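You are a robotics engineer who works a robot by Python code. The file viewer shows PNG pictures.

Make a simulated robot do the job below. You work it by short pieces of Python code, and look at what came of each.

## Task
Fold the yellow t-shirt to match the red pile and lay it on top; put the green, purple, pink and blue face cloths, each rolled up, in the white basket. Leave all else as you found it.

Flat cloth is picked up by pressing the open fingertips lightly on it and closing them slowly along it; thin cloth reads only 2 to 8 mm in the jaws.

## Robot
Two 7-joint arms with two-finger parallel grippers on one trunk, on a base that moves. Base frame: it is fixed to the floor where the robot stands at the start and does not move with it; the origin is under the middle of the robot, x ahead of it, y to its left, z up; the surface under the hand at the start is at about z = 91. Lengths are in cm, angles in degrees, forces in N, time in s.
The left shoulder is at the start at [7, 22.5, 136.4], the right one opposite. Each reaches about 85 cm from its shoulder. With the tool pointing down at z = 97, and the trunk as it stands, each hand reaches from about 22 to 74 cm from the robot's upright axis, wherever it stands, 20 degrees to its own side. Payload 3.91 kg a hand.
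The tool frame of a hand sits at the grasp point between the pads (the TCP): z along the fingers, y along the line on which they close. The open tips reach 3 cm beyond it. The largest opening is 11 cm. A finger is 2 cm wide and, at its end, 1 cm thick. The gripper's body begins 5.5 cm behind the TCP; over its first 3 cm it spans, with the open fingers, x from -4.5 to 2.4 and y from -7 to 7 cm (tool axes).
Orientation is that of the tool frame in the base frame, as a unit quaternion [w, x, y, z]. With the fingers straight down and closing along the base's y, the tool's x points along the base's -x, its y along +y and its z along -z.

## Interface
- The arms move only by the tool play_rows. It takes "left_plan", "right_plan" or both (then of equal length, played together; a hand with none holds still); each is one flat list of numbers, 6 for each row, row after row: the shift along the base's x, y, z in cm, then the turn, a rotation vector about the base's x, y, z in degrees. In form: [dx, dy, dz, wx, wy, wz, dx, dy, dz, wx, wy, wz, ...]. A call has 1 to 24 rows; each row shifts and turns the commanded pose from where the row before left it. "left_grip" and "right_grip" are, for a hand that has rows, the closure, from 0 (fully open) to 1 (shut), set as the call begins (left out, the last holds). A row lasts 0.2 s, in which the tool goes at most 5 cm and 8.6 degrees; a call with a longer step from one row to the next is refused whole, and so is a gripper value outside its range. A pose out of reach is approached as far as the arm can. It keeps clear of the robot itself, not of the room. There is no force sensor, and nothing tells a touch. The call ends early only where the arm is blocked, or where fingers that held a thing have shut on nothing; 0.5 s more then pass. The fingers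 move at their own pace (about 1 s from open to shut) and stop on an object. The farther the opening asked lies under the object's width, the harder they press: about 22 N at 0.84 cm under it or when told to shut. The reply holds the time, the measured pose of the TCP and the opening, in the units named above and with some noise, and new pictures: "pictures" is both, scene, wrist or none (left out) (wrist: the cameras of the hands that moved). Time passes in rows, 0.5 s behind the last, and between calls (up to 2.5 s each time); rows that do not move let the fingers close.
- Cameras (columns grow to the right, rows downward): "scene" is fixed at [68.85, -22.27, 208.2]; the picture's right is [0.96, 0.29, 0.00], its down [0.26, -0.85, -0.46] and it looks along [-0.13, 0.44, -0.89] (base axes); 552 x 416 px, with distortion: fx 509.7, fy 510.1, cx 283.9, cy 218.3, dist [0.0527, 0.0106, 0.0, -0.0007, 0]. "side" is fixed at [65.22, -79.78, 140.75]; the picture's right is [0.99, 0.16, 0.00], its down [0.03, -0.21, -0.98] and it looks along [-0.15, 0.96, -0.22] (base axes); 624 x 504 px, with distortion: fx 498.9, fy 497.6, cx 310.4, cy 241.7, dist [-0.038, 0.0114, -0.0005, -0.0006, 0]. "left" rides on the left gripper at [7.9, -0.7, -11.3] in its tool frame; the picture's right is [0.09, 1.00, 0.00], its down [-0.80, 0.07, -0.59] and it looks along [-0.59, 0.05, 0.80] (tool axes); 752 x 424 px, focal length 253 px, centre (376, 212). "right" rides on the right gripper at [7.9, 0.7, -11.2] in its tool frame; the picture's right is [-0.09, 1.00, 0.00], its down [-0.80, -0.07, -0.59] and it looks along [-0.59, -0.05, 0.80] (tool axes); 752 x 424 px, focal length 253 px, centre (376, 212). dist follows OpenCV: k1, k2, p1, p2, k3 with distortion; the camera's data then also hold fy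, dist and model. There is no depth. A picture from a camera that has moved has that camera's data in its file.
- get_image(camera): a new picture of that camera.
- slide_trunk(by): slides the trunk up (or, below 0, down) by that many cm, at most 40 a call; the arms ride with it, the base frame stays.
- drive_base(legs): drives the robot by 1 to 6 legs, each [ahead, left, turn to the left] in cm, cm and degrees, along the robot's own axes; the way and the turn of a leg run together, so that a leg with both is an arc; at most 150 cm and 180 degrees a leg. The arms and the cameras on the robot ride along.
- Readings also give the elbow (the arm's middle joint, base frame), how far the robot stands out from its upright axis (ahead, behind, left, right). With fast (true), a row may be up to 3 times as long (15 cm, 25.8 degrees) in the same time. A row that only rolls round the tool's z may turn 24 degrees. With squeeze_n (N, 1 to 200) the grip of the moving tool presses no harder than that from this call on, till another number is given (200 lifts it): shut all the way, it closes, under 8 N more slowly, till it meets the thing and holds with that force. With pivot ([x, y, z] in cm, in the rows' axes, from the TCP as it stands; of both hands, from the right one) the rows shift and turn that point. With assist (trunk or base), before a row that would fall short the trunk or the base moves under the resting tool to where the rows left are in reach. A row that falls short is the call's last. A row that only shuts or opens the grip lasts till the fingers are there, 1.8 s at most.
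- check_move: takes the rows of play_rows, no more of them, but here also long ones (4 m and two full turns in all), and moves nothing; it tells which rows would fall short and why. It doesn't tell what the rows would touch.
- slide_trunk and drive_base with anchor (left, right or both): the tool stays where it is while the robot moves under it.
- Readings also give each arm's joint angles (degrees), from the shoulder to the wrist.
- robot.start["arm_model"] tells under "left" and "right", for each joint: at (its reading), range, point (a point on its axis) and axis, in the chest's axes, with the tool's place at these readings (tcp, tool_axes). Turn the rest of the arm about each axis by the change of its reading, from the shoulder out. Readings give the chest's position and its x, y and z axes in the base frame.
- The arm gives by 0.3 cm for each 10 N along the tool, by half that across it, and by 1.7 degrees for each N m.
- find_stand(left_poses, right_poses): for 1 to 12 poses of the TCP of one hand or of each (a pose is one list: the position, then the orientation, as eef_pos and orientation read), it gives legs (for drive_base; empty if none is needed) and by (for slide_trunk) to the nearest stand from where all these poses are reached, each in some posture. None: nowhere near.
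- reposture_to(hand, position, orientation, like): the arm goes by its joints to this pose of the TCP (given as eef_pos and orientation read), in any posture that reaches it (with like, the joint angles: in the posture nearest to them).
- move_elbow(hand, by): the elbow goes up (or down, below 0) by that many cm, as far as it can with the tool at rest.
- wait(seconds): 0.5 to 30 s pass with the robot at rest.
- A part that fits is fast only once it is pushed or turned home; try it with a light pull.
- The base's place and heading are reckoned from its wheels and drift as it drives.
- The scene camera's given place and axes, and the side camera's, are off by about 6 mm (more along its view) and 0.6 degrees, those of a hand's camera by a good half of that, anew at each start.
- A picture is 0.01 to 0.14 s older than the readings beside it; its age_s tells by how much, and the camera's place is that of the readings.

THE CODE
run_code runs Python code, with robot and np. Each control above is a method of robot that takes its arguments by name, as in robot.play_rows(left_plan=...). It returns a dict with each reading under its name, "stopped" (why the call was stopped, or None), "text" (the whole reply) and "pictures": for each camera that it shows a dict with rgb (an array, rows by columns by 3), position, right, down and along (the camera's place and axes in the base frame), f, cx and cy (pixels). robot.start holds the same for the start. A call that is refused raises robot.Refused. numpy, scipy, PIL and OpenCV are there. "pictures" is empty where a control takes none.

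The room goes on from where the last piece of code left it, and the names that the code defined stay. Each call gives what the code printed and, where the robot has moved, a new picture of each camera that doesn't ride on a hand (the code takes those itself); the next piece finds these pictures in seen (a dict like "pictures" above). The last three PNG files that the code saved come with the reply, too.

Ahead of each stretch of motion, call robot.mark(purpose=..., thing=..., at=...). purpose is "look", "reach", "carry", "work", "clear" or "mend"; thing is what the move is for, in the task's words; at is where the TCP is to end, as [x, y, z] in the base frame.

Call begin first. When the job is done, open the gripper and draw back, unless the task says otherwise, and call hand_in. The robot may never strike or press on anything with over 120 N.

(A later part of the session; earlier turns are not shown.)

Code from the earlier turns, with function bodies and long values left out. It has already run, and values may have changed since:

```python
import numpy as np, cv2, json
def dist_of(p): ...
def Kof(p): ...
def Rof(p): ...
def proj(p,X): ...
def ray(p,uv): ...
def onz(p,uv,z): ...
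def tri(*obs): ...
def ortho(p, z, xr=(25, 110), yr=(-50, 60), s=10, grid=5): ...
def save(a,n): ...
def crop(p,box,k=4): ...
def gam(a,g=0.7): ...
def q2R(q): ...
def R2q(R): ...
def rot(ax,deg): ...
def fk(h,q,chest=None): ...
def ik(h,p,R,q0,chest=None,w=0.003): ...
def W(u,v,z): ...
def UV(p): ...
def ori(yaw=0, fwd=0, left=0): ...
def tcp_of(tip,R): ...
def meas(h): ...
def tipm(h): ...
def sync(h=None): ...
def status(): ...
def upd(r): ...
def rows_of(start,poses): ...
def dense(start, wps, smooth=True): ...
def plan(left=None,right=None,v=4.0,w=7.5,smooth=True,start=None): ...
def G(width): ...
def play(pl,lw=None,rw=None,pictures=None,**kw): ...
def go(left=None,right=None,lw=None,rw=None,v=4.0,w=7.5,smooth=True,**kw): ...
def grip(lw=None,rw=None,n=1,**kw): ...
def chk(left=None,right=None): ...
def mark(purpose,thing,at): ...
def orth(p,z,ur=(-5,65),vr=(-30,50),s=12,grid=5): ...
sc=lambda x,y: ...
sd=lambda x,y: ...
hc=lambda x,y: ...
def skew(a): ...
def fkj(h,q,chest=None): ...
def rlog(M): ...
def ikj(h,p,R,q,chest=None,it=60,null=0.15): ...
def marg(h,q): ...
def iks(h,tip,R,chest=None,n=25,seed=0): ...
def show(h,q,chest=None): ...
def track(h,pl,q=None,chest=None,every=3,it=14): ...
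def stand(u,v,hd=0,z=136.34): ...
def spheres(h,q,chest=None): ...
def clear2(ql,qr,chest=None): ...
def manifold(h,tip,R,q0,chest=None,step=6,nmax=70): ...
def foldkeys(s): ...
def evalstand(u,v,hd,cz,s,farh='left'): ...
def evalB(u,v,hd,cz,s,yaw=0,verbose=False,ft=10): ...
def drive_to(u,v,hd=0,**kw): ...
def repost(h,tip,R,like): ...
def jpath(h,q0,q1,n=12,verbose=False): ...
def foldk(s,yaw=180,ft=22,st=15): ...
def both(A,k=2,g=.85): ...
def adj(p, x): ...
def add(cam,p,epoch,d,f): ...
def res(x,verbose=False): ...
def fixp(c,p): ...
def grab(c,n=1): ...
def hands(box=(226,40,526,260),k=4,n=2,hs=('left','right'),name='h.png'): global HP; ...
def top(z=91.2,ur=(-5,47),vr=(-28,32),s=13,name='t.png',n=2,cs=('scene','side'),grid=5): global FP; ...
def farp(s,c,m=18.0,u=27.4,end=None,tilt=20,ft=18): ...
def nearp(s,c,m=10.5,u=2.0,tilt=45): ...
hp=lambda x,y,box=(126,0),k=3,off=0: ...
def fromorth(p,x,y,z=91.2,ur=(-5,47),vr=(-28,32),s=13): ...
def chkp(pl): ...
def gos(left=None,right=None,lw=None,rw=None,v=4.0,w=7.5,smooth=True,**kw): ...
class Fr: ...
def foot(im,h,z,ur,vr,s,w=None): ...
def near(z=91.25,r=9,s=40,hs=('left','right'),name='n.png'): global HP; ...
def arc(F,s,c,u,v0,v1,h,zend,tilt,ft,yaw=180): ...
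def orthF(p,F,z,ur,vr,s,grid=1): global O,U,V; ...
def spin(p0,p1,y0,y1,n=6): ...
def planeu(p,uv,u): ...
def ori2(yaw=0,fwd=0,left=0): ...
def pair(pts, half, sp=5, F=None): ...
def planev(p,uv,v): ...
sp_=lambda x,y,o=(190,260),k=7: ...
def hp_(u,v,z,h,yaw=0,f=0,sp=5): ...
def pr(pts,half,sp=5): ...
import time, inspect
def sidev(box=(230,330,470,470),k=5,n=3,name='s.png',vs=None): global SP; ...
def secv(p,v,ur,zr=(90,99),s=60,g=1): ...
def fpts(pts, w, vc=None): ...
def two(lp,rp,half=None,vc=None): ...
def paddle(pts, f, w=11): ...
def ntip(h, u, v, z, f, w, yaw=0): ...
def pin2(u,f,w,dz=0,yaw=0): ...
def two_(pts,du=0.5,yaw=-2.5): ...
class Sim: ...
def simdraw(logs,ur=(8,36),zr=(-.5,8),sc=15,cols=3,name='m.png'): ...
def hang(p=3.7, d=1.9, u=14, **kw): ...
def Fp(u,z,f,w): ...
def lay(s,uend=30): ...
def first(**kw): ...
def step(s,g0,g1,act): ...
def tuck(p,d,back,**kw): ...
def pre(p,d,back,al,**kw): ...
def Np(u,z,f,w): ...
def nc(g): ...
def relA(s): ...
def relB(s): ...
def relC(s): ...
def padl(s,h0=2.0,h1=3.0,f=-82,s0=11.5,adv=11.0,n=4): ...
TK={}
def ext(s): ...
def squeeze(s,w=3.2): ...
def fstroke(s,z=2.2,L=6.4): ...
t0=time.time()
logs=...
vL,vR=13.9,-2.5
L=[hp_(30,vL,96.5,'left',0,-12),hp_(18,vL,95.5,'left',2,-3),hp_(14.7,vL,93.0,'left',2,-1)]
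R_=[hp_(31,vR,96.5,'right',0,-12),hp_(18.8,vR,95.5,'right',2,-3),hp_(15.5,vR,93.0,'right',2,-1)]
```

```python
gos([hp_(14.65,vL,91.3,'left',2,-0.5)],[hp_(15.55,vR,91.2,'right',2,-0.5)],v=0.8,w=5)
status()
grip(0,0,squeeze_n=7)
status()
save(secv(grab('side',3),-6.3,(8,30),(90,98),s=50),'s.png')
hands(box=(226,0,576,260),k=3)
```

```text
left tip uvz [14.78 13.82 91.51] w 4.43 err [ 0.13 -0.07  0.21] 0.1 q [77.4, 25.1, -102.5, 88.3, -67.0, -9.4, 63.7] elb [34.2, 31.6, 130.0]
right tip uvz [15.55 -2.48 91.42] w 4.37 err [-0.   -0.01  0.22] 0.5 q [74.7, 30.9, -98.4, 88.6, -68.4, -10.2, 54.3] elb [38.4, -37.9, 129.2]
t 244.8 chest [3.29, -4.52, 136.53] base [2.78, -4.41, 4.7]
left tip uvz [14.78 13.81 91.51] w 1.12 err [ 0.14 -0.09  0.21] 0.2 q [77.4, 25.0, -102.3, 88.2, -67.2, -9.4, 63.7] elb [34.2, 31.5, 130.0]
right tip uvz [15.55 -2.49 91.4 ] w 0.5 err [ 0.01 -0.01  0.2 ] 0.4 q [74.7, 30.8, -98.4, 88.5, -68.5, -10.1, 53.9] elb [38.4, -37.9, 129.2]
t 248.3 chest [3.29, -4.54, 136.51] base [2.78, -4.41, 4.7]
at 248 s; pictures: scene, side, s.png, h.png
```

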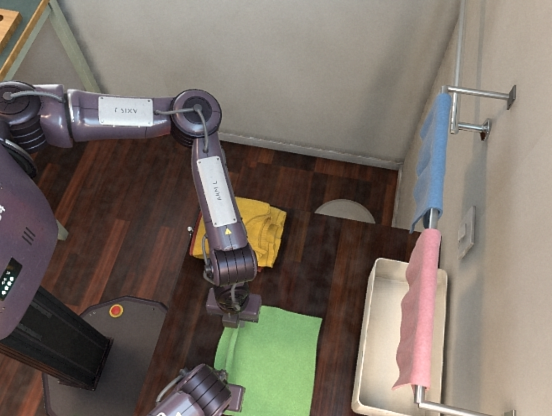

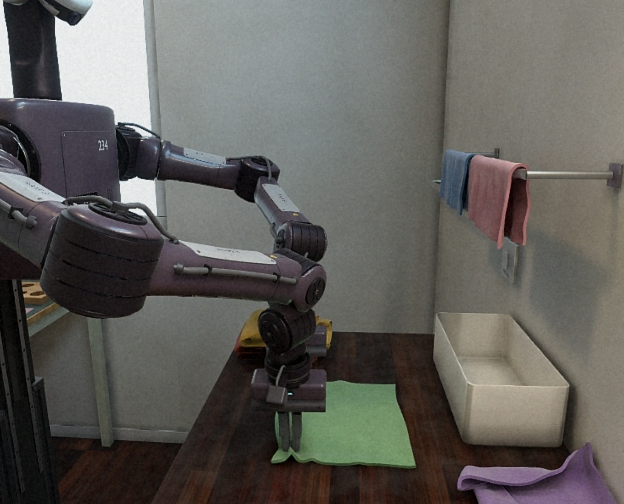

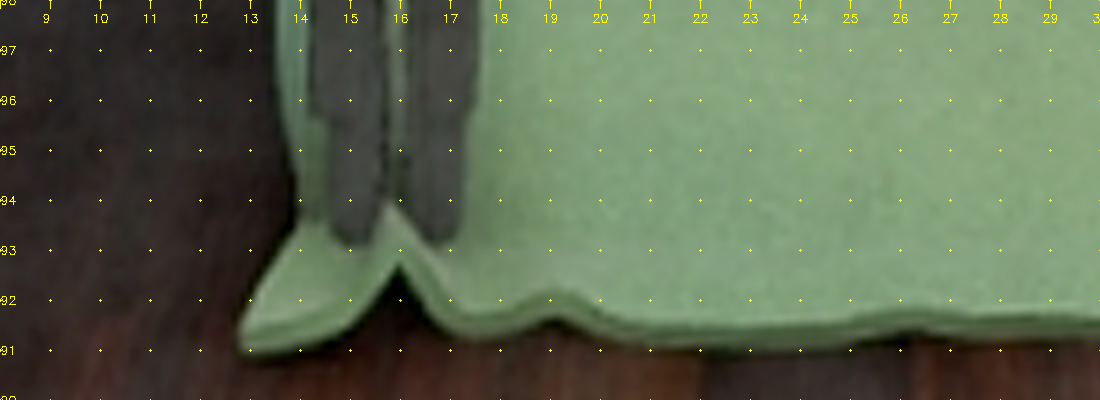

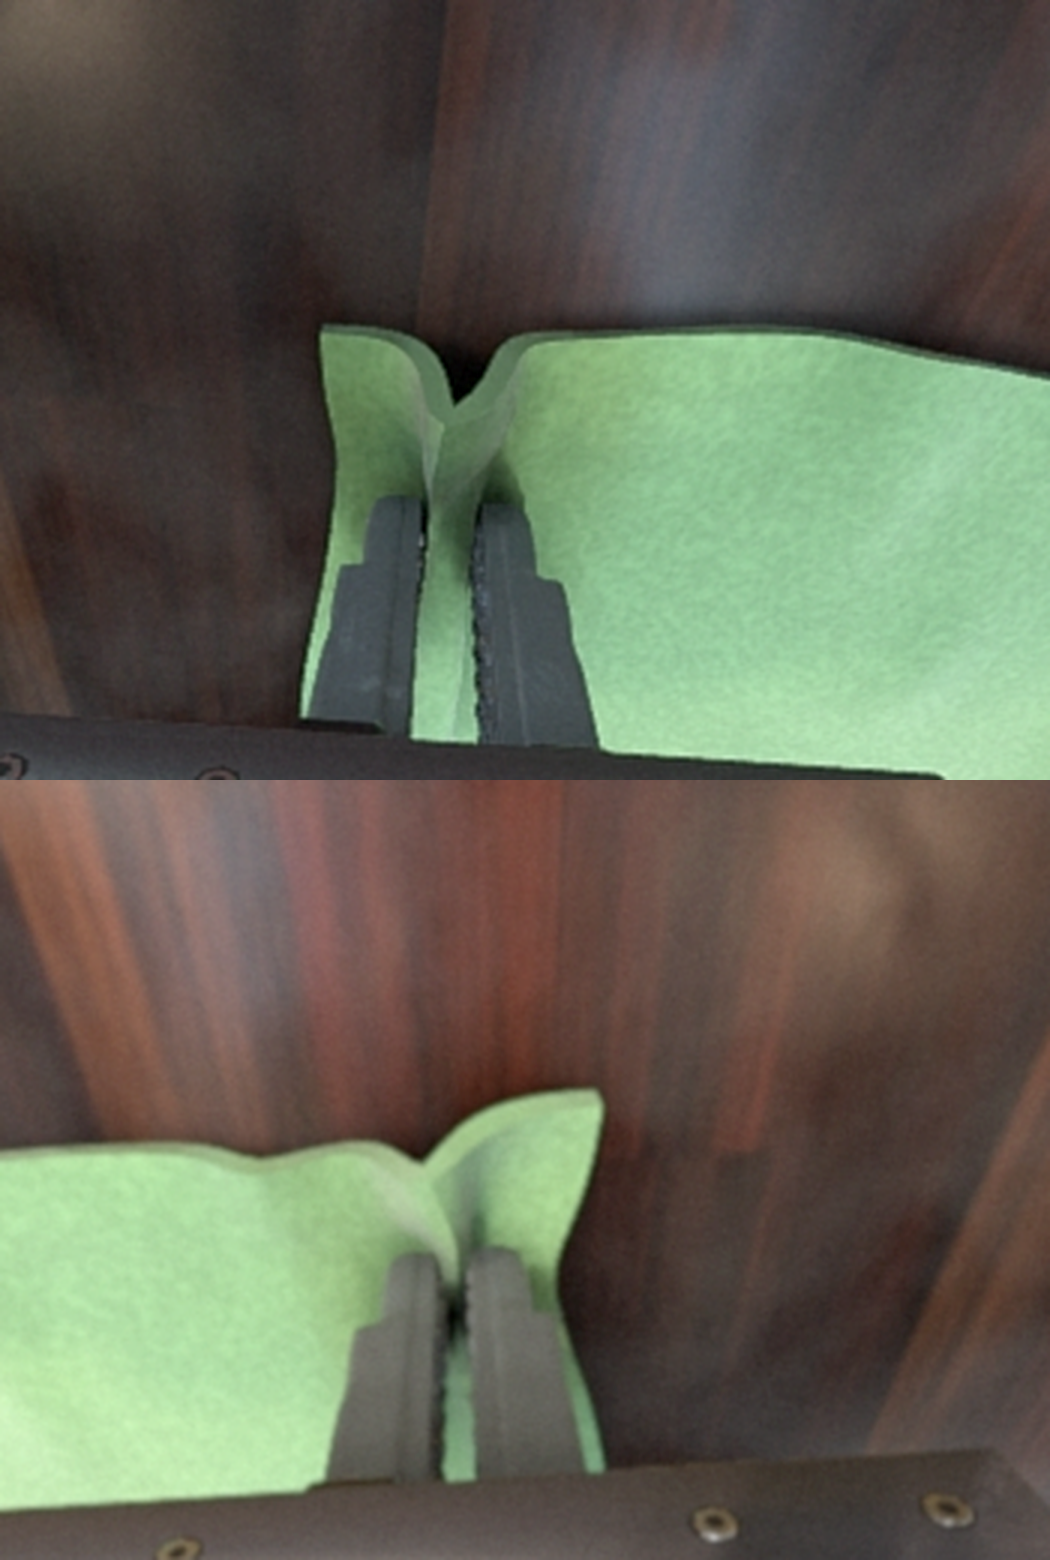

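```python
mark('work','green face cloth',W(14,5.7,114))
VC=5.7; HALF=8.5
L,R_=pair([(17,VC,99,-3),(16.5,VC,106,-6),(13.5,VC,110.8,-5)],HALF)
L=[hp_(14.7,vL,91.75,'left',2,-0.5),hp_(14.7,vL,92.0,'left',2,-0.5)]; R2=[hp_(15.55,vR,91.65,'right',2,-0.5),hp_(15.55,vR,91.9,'right',2,-0.5)]
gos(L,R2,v=0.4,w=5,smooth=False); status()
L,R_=pair([(16.5,VC,98,-3),(16.5,VC,105,-6),(13.5,VC,110.8,-5)],HALF)
gos(L,R_,v=2.5,w=5)
status()
save(secv(grab('side',3),-6.3,(4,24),(90,116),s=32,g=2),'s.png')
hands(box=(226,0,576,260),k=3)
```

```text
left tip uvz [14.86 13.81 91.97] w 1.1 err [ 0.17 -0.09 -0.03] 0.2 q [77.8, 25.2, -102.0, 88.8, -67.8, -9.2, 64.2] elb [34.2, 31.6, 130.2]
right tip uvz [15.53 -2.55 91.87] w 0.5 err [-0.02 -0.05 -0.03] 0.2 q [75.2, 30.9, -98.1, 89.4, -69.4, -10.4, 54.7] elb [38.5, -38.0, 129.4]
t 249.4 chest [3.45, -4.54, 136.5] base [2.78, -4.42, 4.7]
left tip uvz [ 13.66  14.05 110.84] w 1.1 err [ 0.16 -0.15  0.04] 0.3 q [111.4, 29.5, -108.0, 110.3, -71.0, 10.4, 80.4] elb [32.2, 33.6, 145.8]
right tip uvz [ 13.52  -2.77 110.83] w 0.5 err [0.01 0.01 0.02] 0.4 q [111.4, 36.5, -108.3, 113.5, -71.8, 9.6, 76.9] elb [36.6, -40.7, 145.2]
t 251.7 chest [3.4, -4.55, 136.51] base [2.78, -4.42, 4.7]
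at 255 s; pictures: scene, side, s.png, h.png
```

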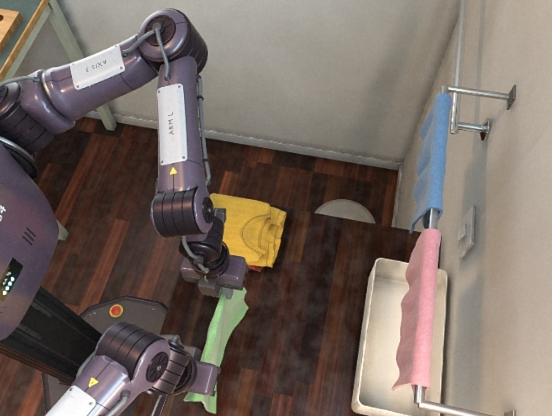

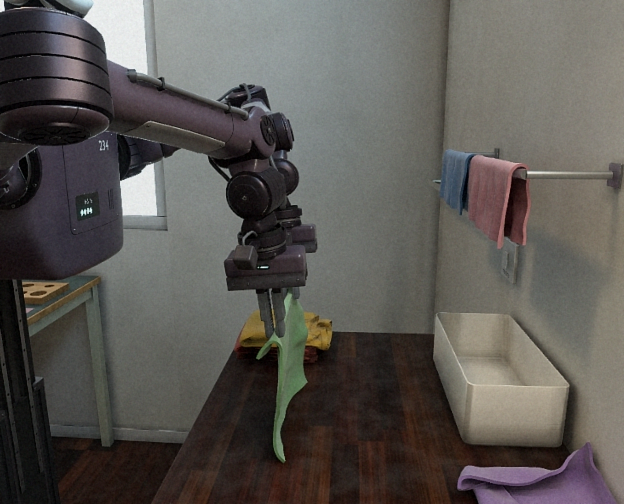

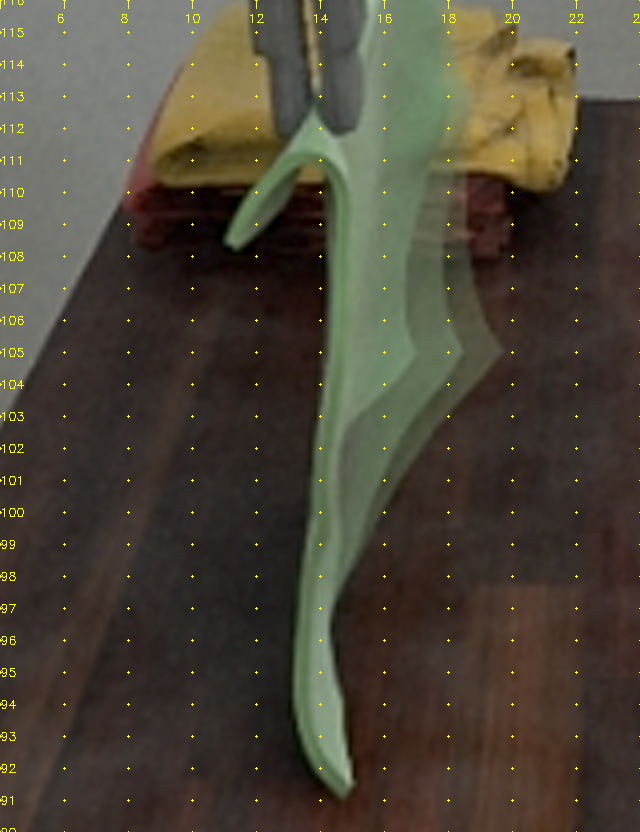

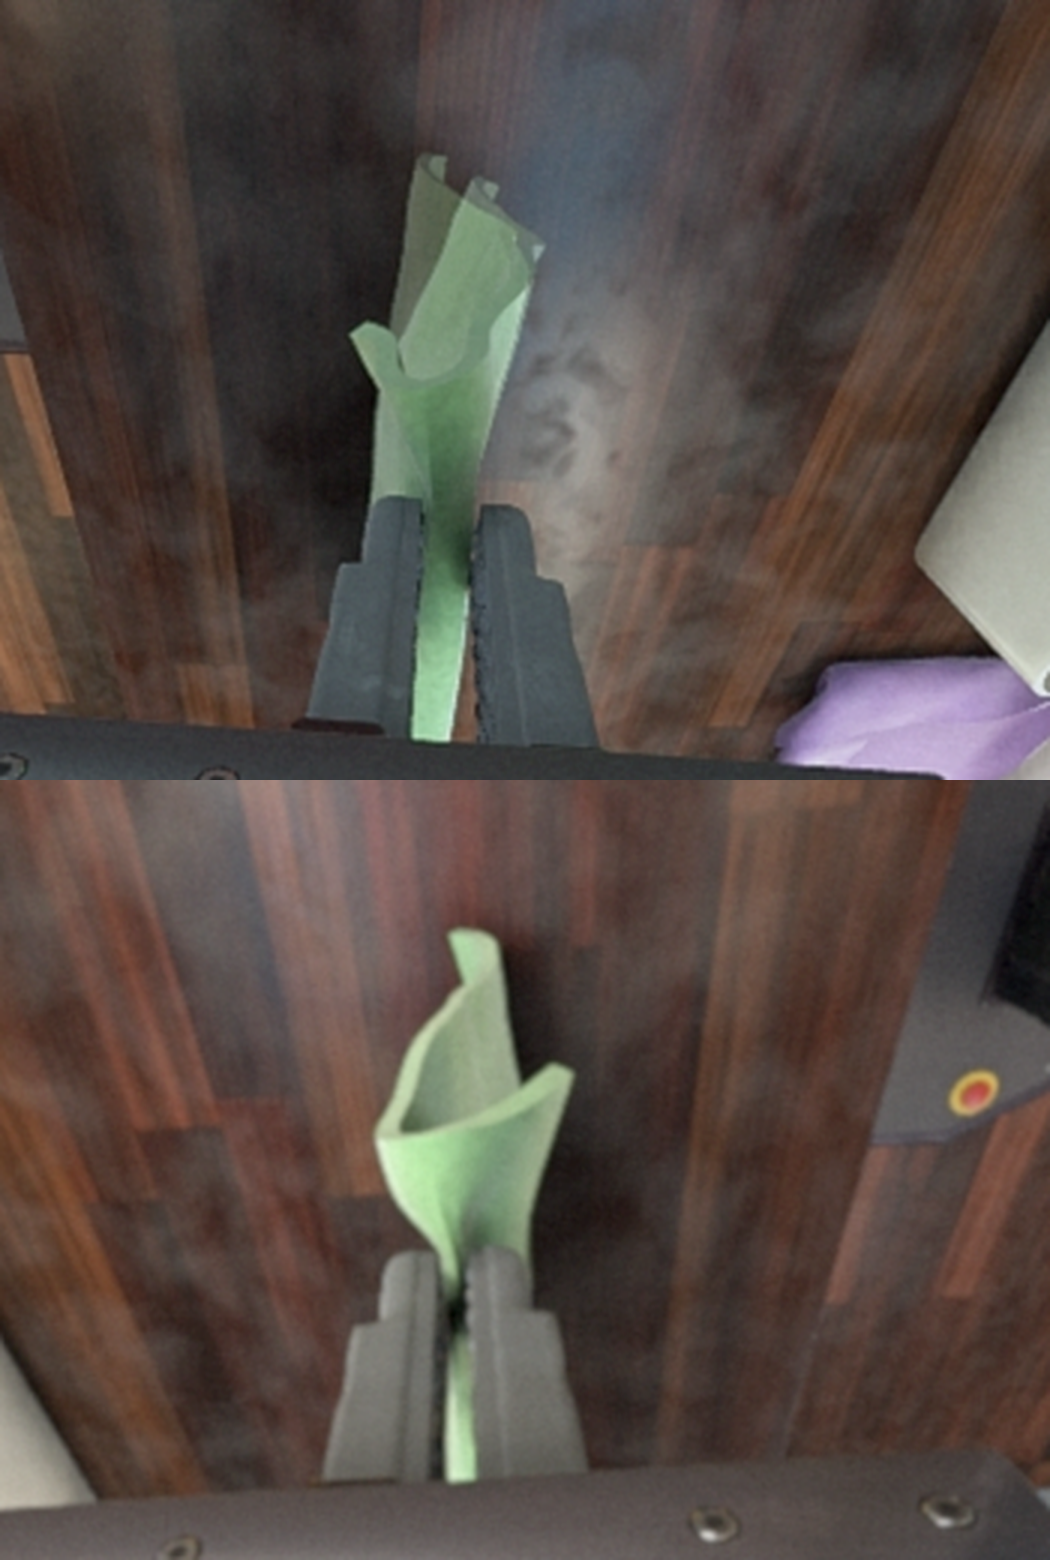

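```python
mark('work','green face cloth',W(25,VC,95))
L,R_=pair([(16.2,VC,110.2,-3),(22,VC,105,-5),(26.6,VC,100,-20),(28.5,VC,96.6,-46),(28.9,VC,95.3,-62)],HALF)
gos(L,R_,v=2.3,w=7)
i0=secv(grab('side',3),-6.3,(12,35),(90,99),s=50)
L,R_=pair([(28.6,VC,94.3,-60),(27.2,VC,93.05,-54)],HALF)
gos(L,R_,v=0.7,w=5)
i1=secv(grab('side',3),-6.3,(12,35),(90,99),s=50)
status()
save(np.vstack([i0,i1]),'s.png')
hands(box=(226,0,576,260),k=3)
top(93,(8,38),(-12,26),16)
```

```text
left tip uvz [27.28 14.05 93.02] w 1.08 err [ 0.08 -0.14 -0.05] 0.4 q [80.4, 25.7, -129.1, 95.4, -4.1, -55.5, 38.5] elb [34.0, 32.2, 130.6]
right tip uvz [27.24 -2.73 93.  ] w 0.47 err [ 0.02  0.05 -0.07] 0.5 q [76.1, 34.7, -125.4, 97.8, 4.9, -53.0, 24.5] elb [37.4, -40.1, 129.1]
t 260.0 chest [3.42, -4.53, 136.41] base [2.78, -4.42, 4.7]
at 260 s; pictures: scene, side, s.png, h.png, t.png
```

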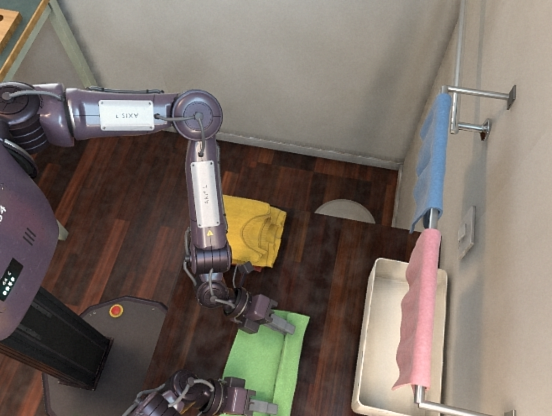

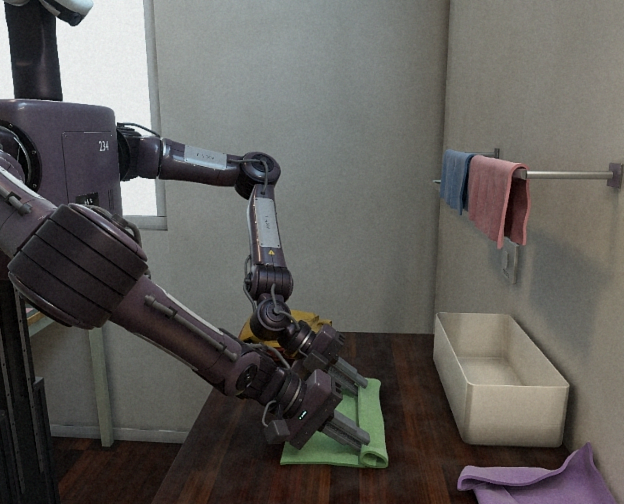

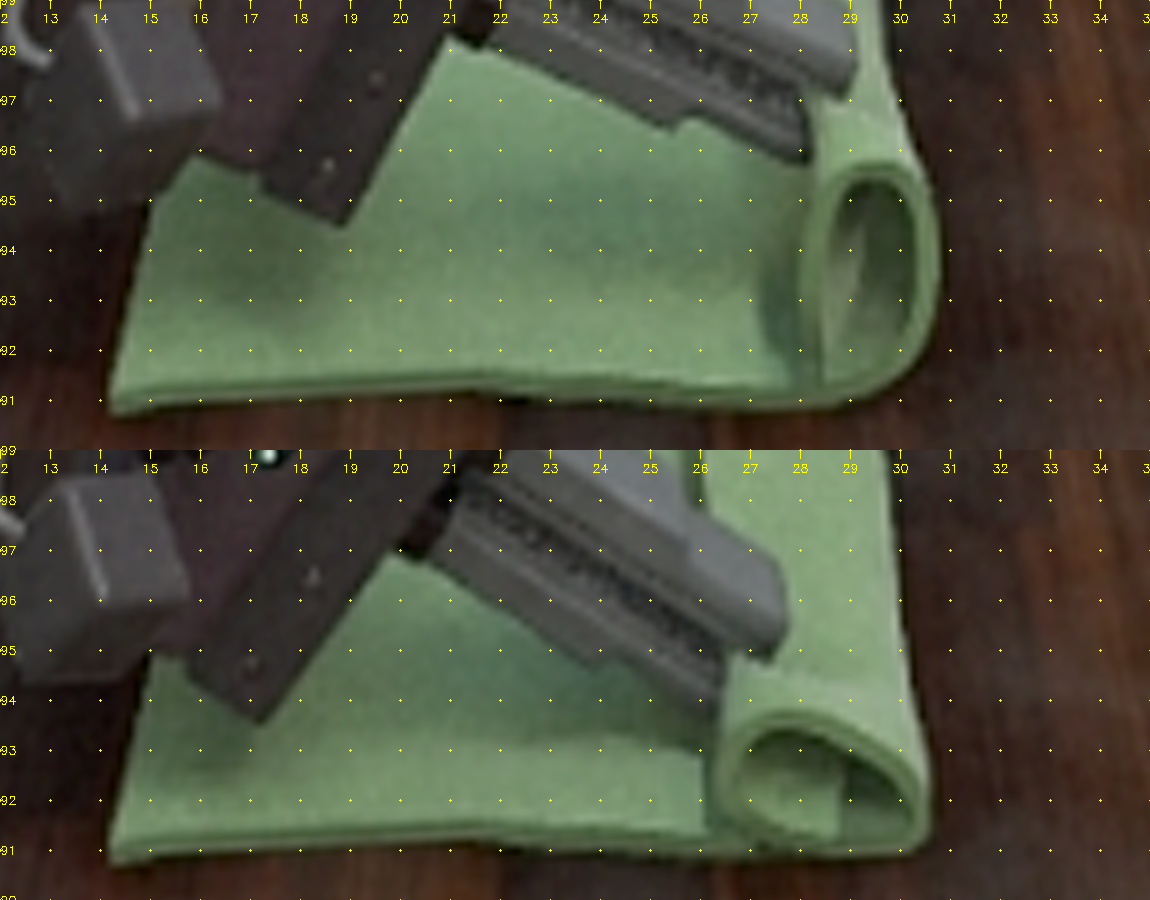

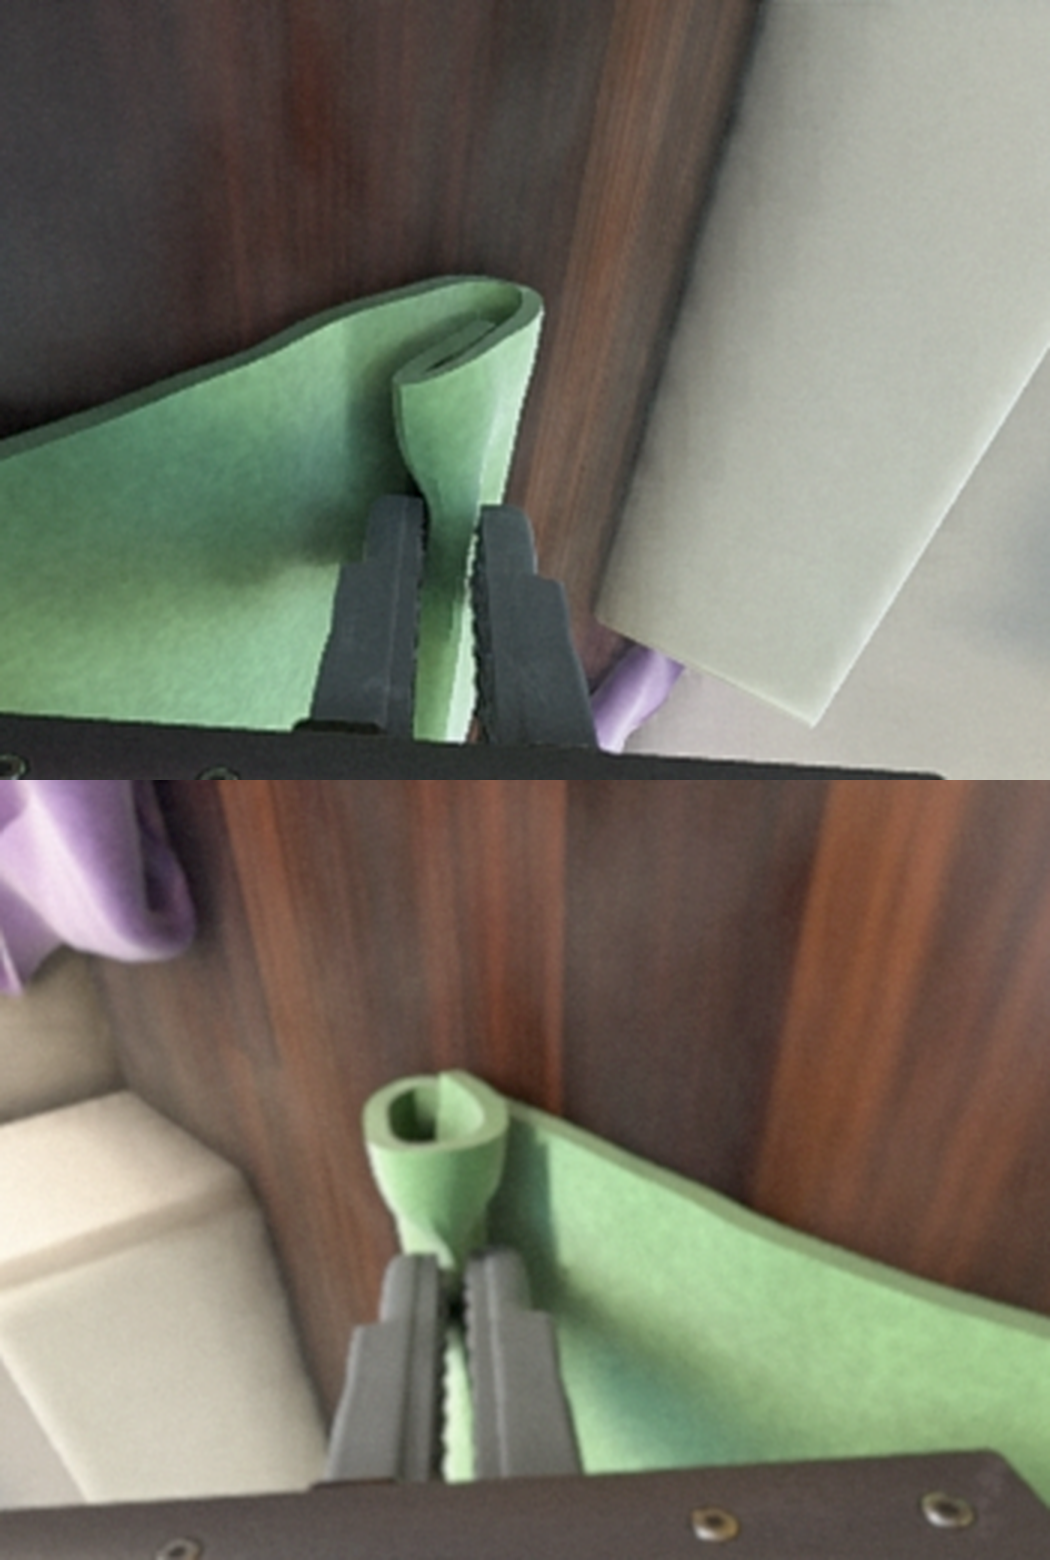

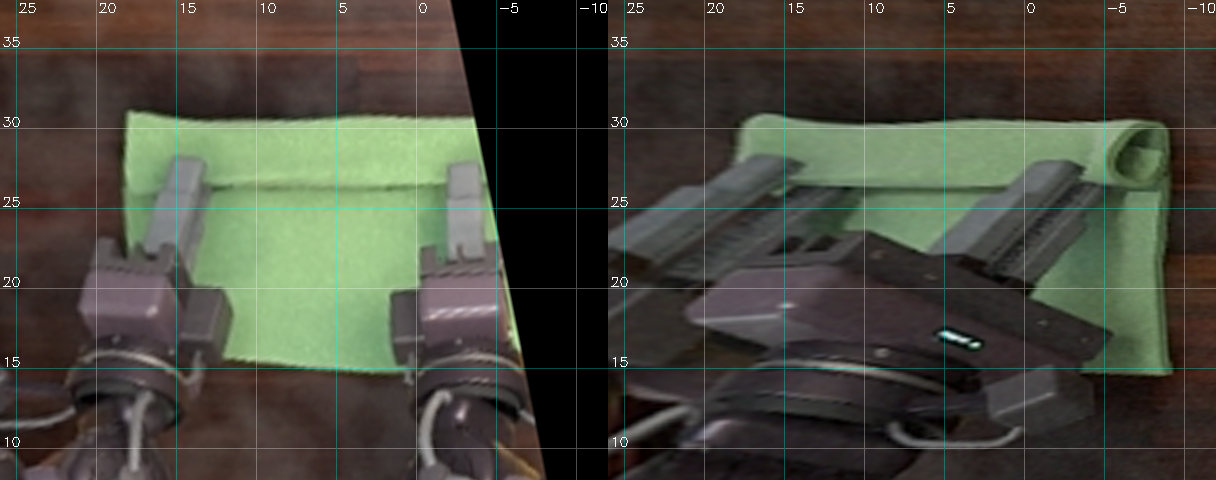

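```python
def npair(u,z,f,w,half=None):
    half=HALF if half is None else half
    return ntip('left',u,VC+half,z,f,w),ntip('right',u,VC-half,z,f,w)
mark('work','green face cloth',W(28.5,VC,95))
ws=[npair(25.9,92.2,-46,2.0,8.3),npair(25.2,92.8,-32,2.0,8.1)]
gos([a for a,b in ws],[b for a,b in ws],2.0,2.0,v=1.0,w=7.5,squeeze_n=200)
i0=secv(grab('side',2),-6.3,(23,34),(90,97),s=40)
HALF=7.4
L,R_=pair([(28.2,VC,93.9,-17),(28.5,VC,92.7,-5),(28.5,VC,91.85,-1)],HALF)
gos(L,R_,6.2,6.2,v=1.0,w=7)
i1=secv(grab('side',2),-6.3,(23,34),(90,97),s=40)
status()
save(np.hstack([i0,i1]),'s.png')
hands(box=(226,0,576,260),k=3)
```

```text
left tip uvz [28.58 13.02 91.83] w 6.17 err [ 0.07 -0.07 -0.02] 0.4 q [77.5, 5.4, -99.6, 42.8, -69.3, 2.2, 37.9] elb [37.1, 21.7, 129.6]
right tip uvz [28.48 -1.77 91.81] w 6.19 err [-0.02 -0.08 -0.04] 0.2 q [75.9, 12.0, -94.7, 47.2, -70.9, -1.7, 34.9] elb [40.7, -28.3, 129.0]
t 263.8 chest [3.56, -4.53, 136.41] base [2.78, -4.42, 4.7]
at 264 s; pictures: scene, side, s.png, h.png
```

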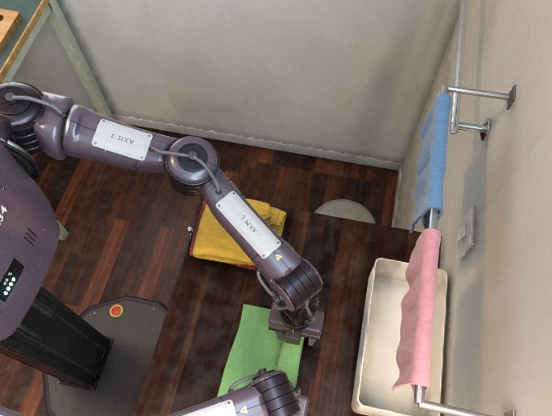

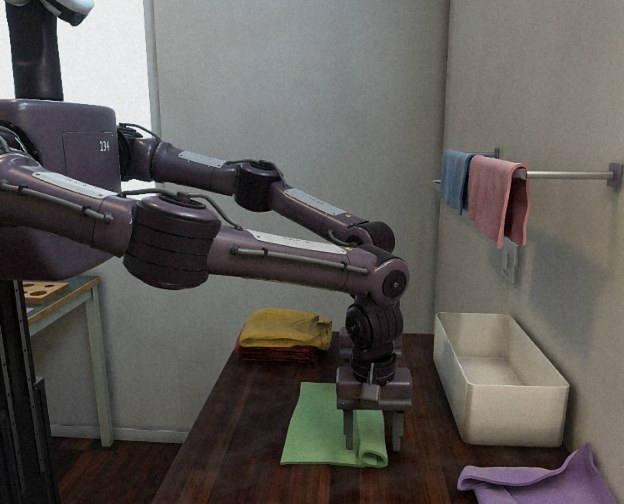

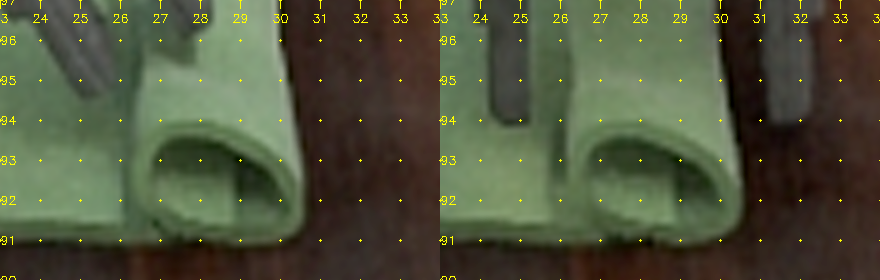

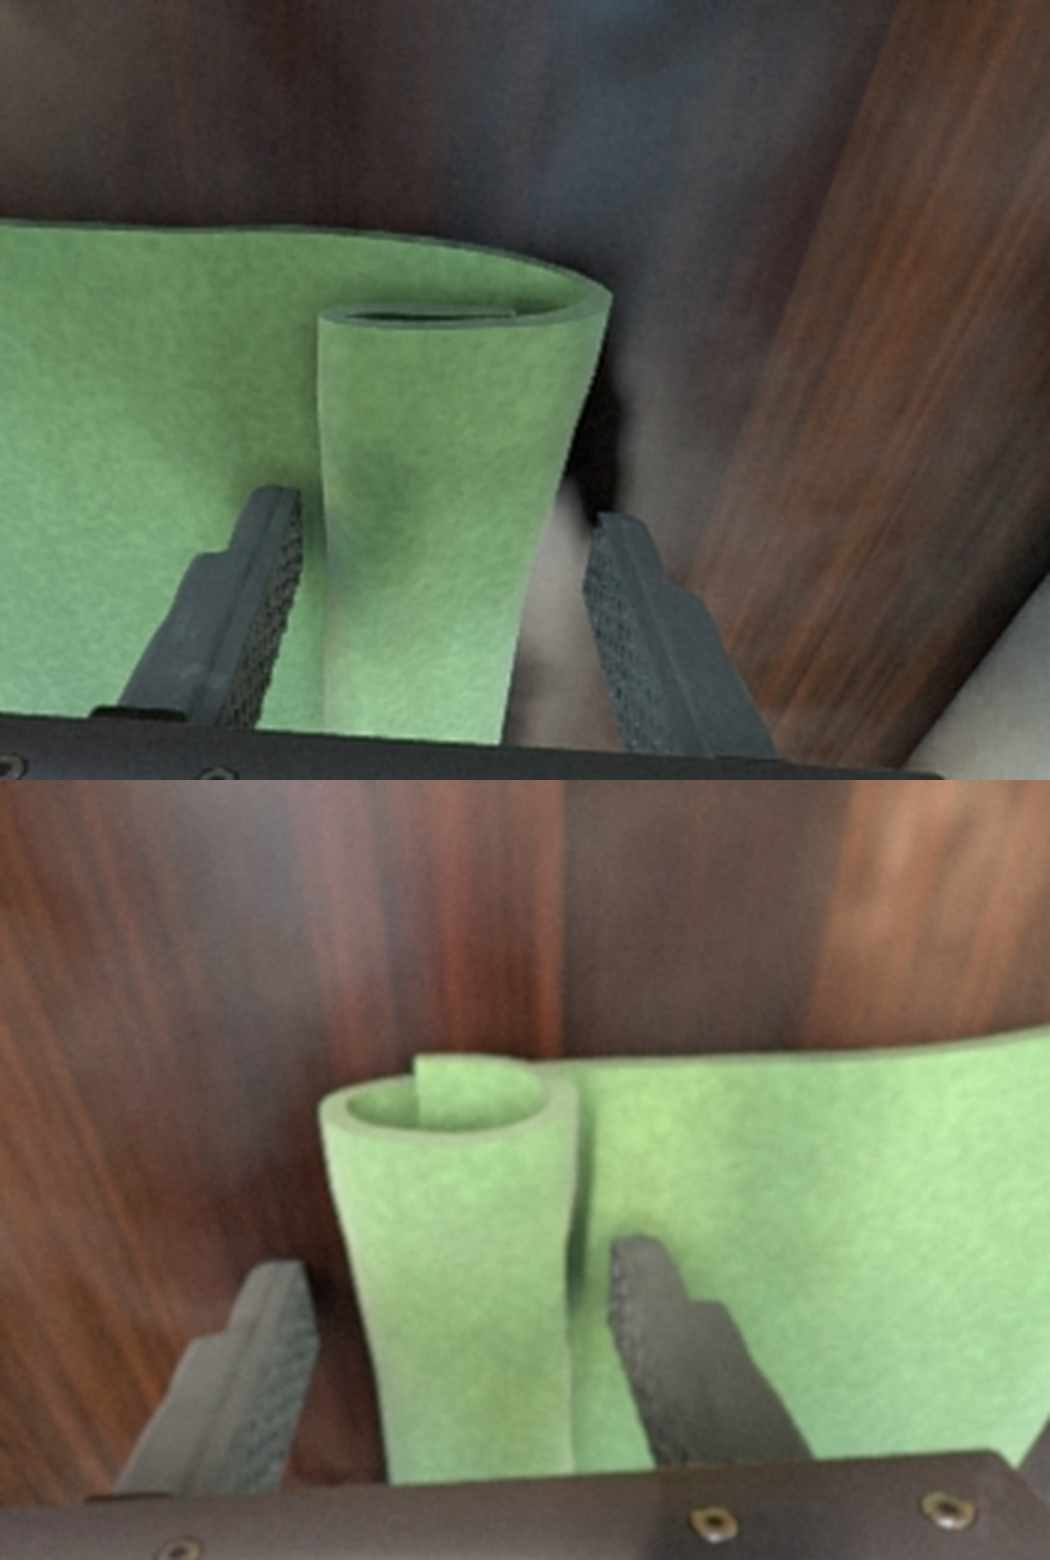

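```python
grip(3.0,3.0,n=2)
i0=secv(grab('side',2),-6.3,(21,33),(90,97),s=45)
HP0={h:grab(h,1) for h in ('left','right')}
mark('work','green face cloth',W(21,VC,96))
L,R_=pair(fpts([(29.9,92.7,-3),(29.1,93.3,-3),(27.4,93.25,-3),(23.8,93.2,-3)],5.0),HALF); gos(L,R_,5.0,5.0,v=0.8,w=5)
i1=secv(grab('side',3),-6.3,(13,29),(90,97),s=45)
status()
save(np.hstack([i0,i1]),'s.png')
HP={h:grab(h,2) for h in ('left','right')}
save(np.vstack([np.hstack([gam(crop(P[h],(226,20,576,260),2),.85) for P in (HP0,HP)]) for h in HP]),'h.png')
top(93,(8,38),(-12,26),16)
```

```text
left tip uvz [21.43 13.04 93.06] w 4.99 err [ 0.13 -0.05 -0.01] 0.2 q [77.1, 19.8, -96.8, 74.6, -69.9, -8.5, 53.0] elb [35.3, 29.0, 129.7]
right tip uvz [21.21 -1.77 93.1 ] w 5.0 err [-0.08 -0.08  0.03] 0.3 q [74.6, 25.9, -92.7, 77.8, -71.7, -10.7, 49.6] elb [39.3, -35.5, 128.9]
t 268.5 chest [3.51, -4.54, 136.39] base [2.78, -4.41, 4.7]
at 269 s; pictures: scene, side, s.png, h.png, t.png
```

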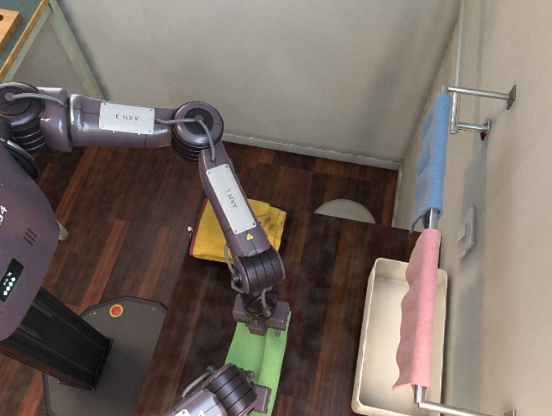

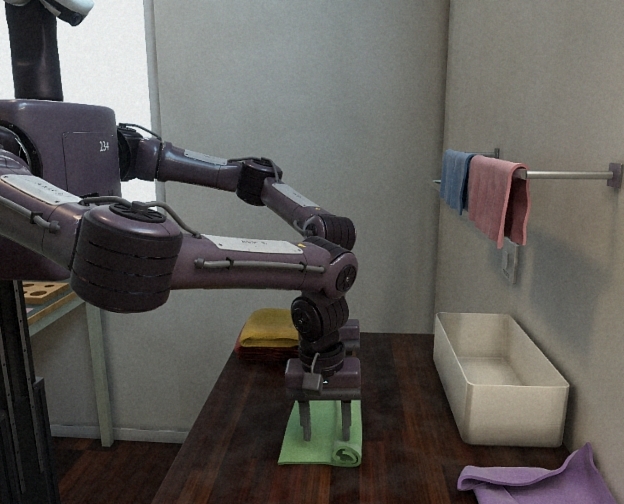

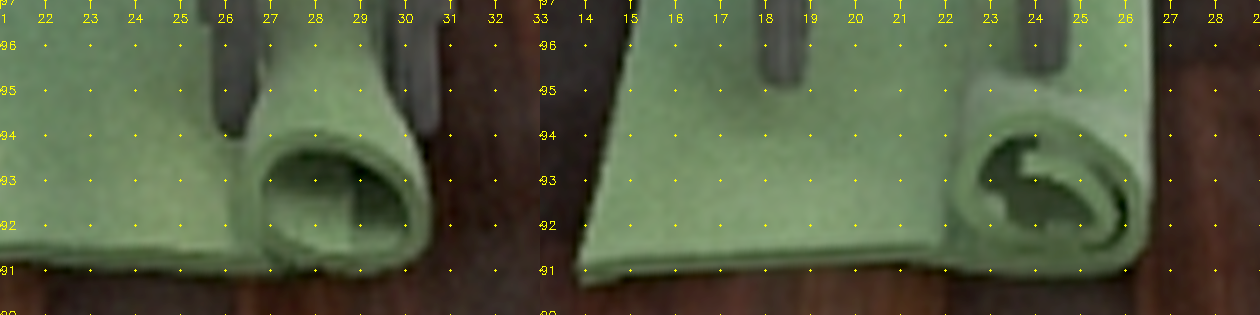

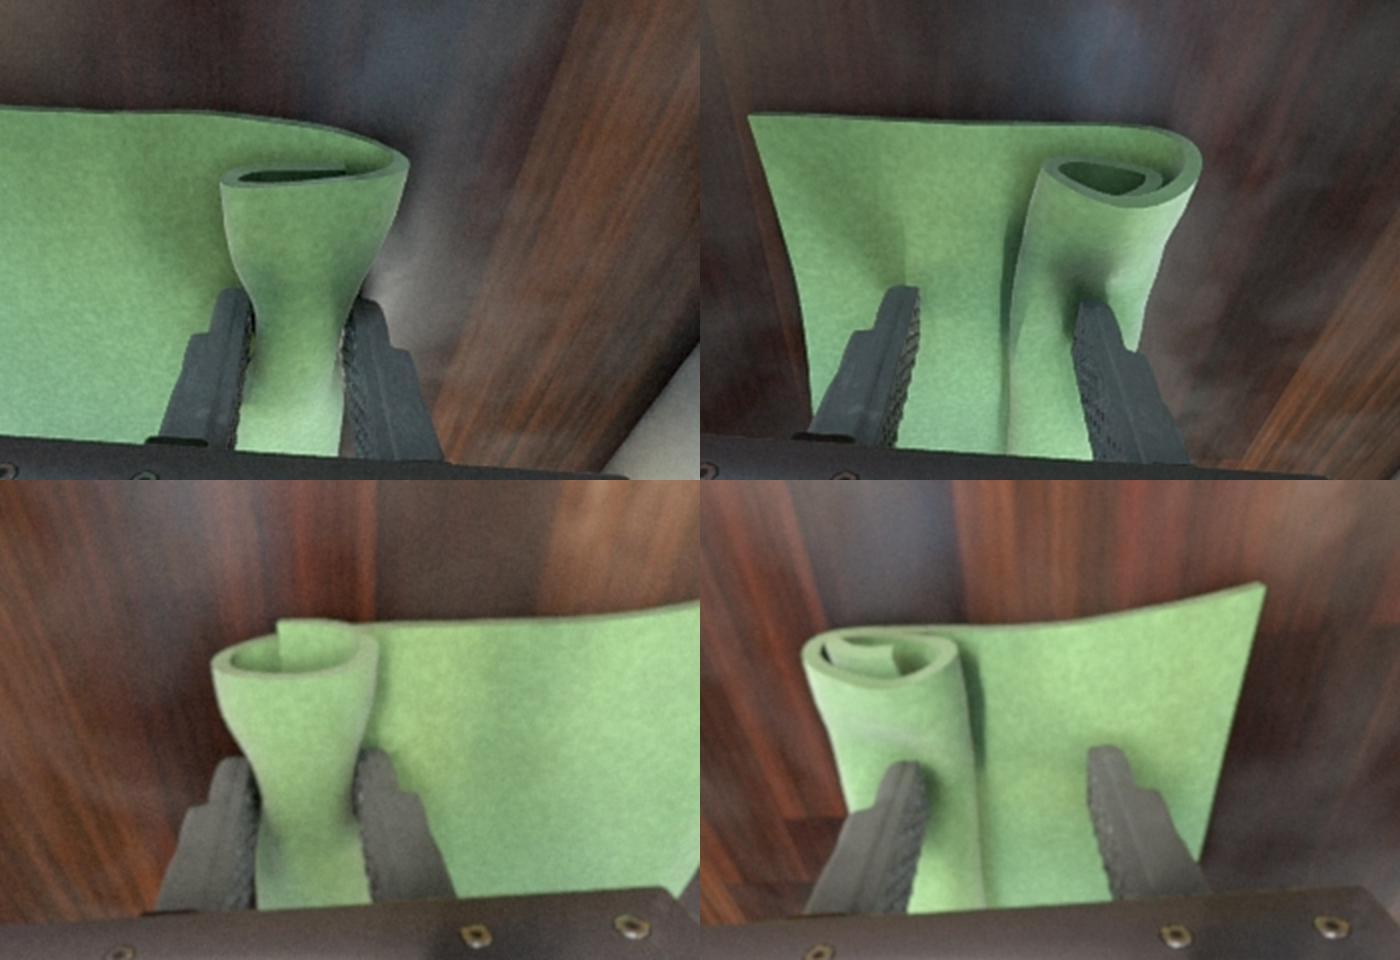

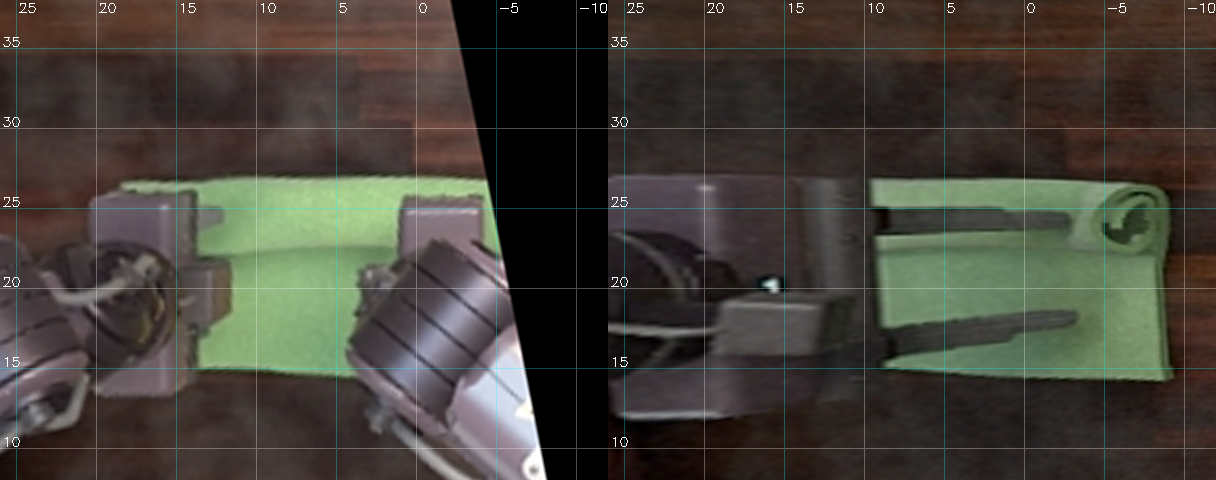

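```python
L,R_=pair(fpts([(21.3,93.2,-3)],5.0),HALF); gos(L,R_,v=0.8,w=5)
i0=secv(grab('side',2),-6.3,(13,29),(90,97),s=40)
def reset(h,u0,c,half0,half1):
    sg=1 if h=='left' else -1
    return [hp_(u0+0.2,VC+sg*half0,94.6,h,0,-4),hp_(u0+2.5,VC+sg*(half0+half1)/2,96.0,h,0,-8),hp_(c+2.8,VC+sg*half1,95.8,h,0,-12),hp_(c+3.3,VC+sg*half1,93.85,h,0,-13)]
gos(None,reset('right',18.8,23.0,7.4,6.3),None,2.4,v=2.2,w=6)
i1=secv(grab('side',2),-6.3,(13,29),(90,97),s=40)
status()
save(np.hstack([i0,i1]),'s.png')
hands(box=(176,0,576,260),k=2)
top(93,(8,38),(-12,26),16)
```

```text
left tip uvz [18.91 13.02 93.09] w 4.99 err [ 0.11 -0.07  0.02] 0.2 q [76.2, 22.5, -96.3, 81.4, -70.4, -11.1, 56.7] elb [34.7, 30.3, 129.5]
right tip uvz [26.21 -0.58 93.85] w 2.39 err [-0.09  0.01 -0.  ] 0.3 q [75.6, 24.3, -94.0, 75.6, -64.3, -16.9, 47.0] elb [39.7, -34.7, 129.3]
t 271.6 chest [3.51, -4.53, 136.46] base [2.78, -4.42, 4.7]
at 272 s; pictures: scene, side, s.png, h.png, t.png
```

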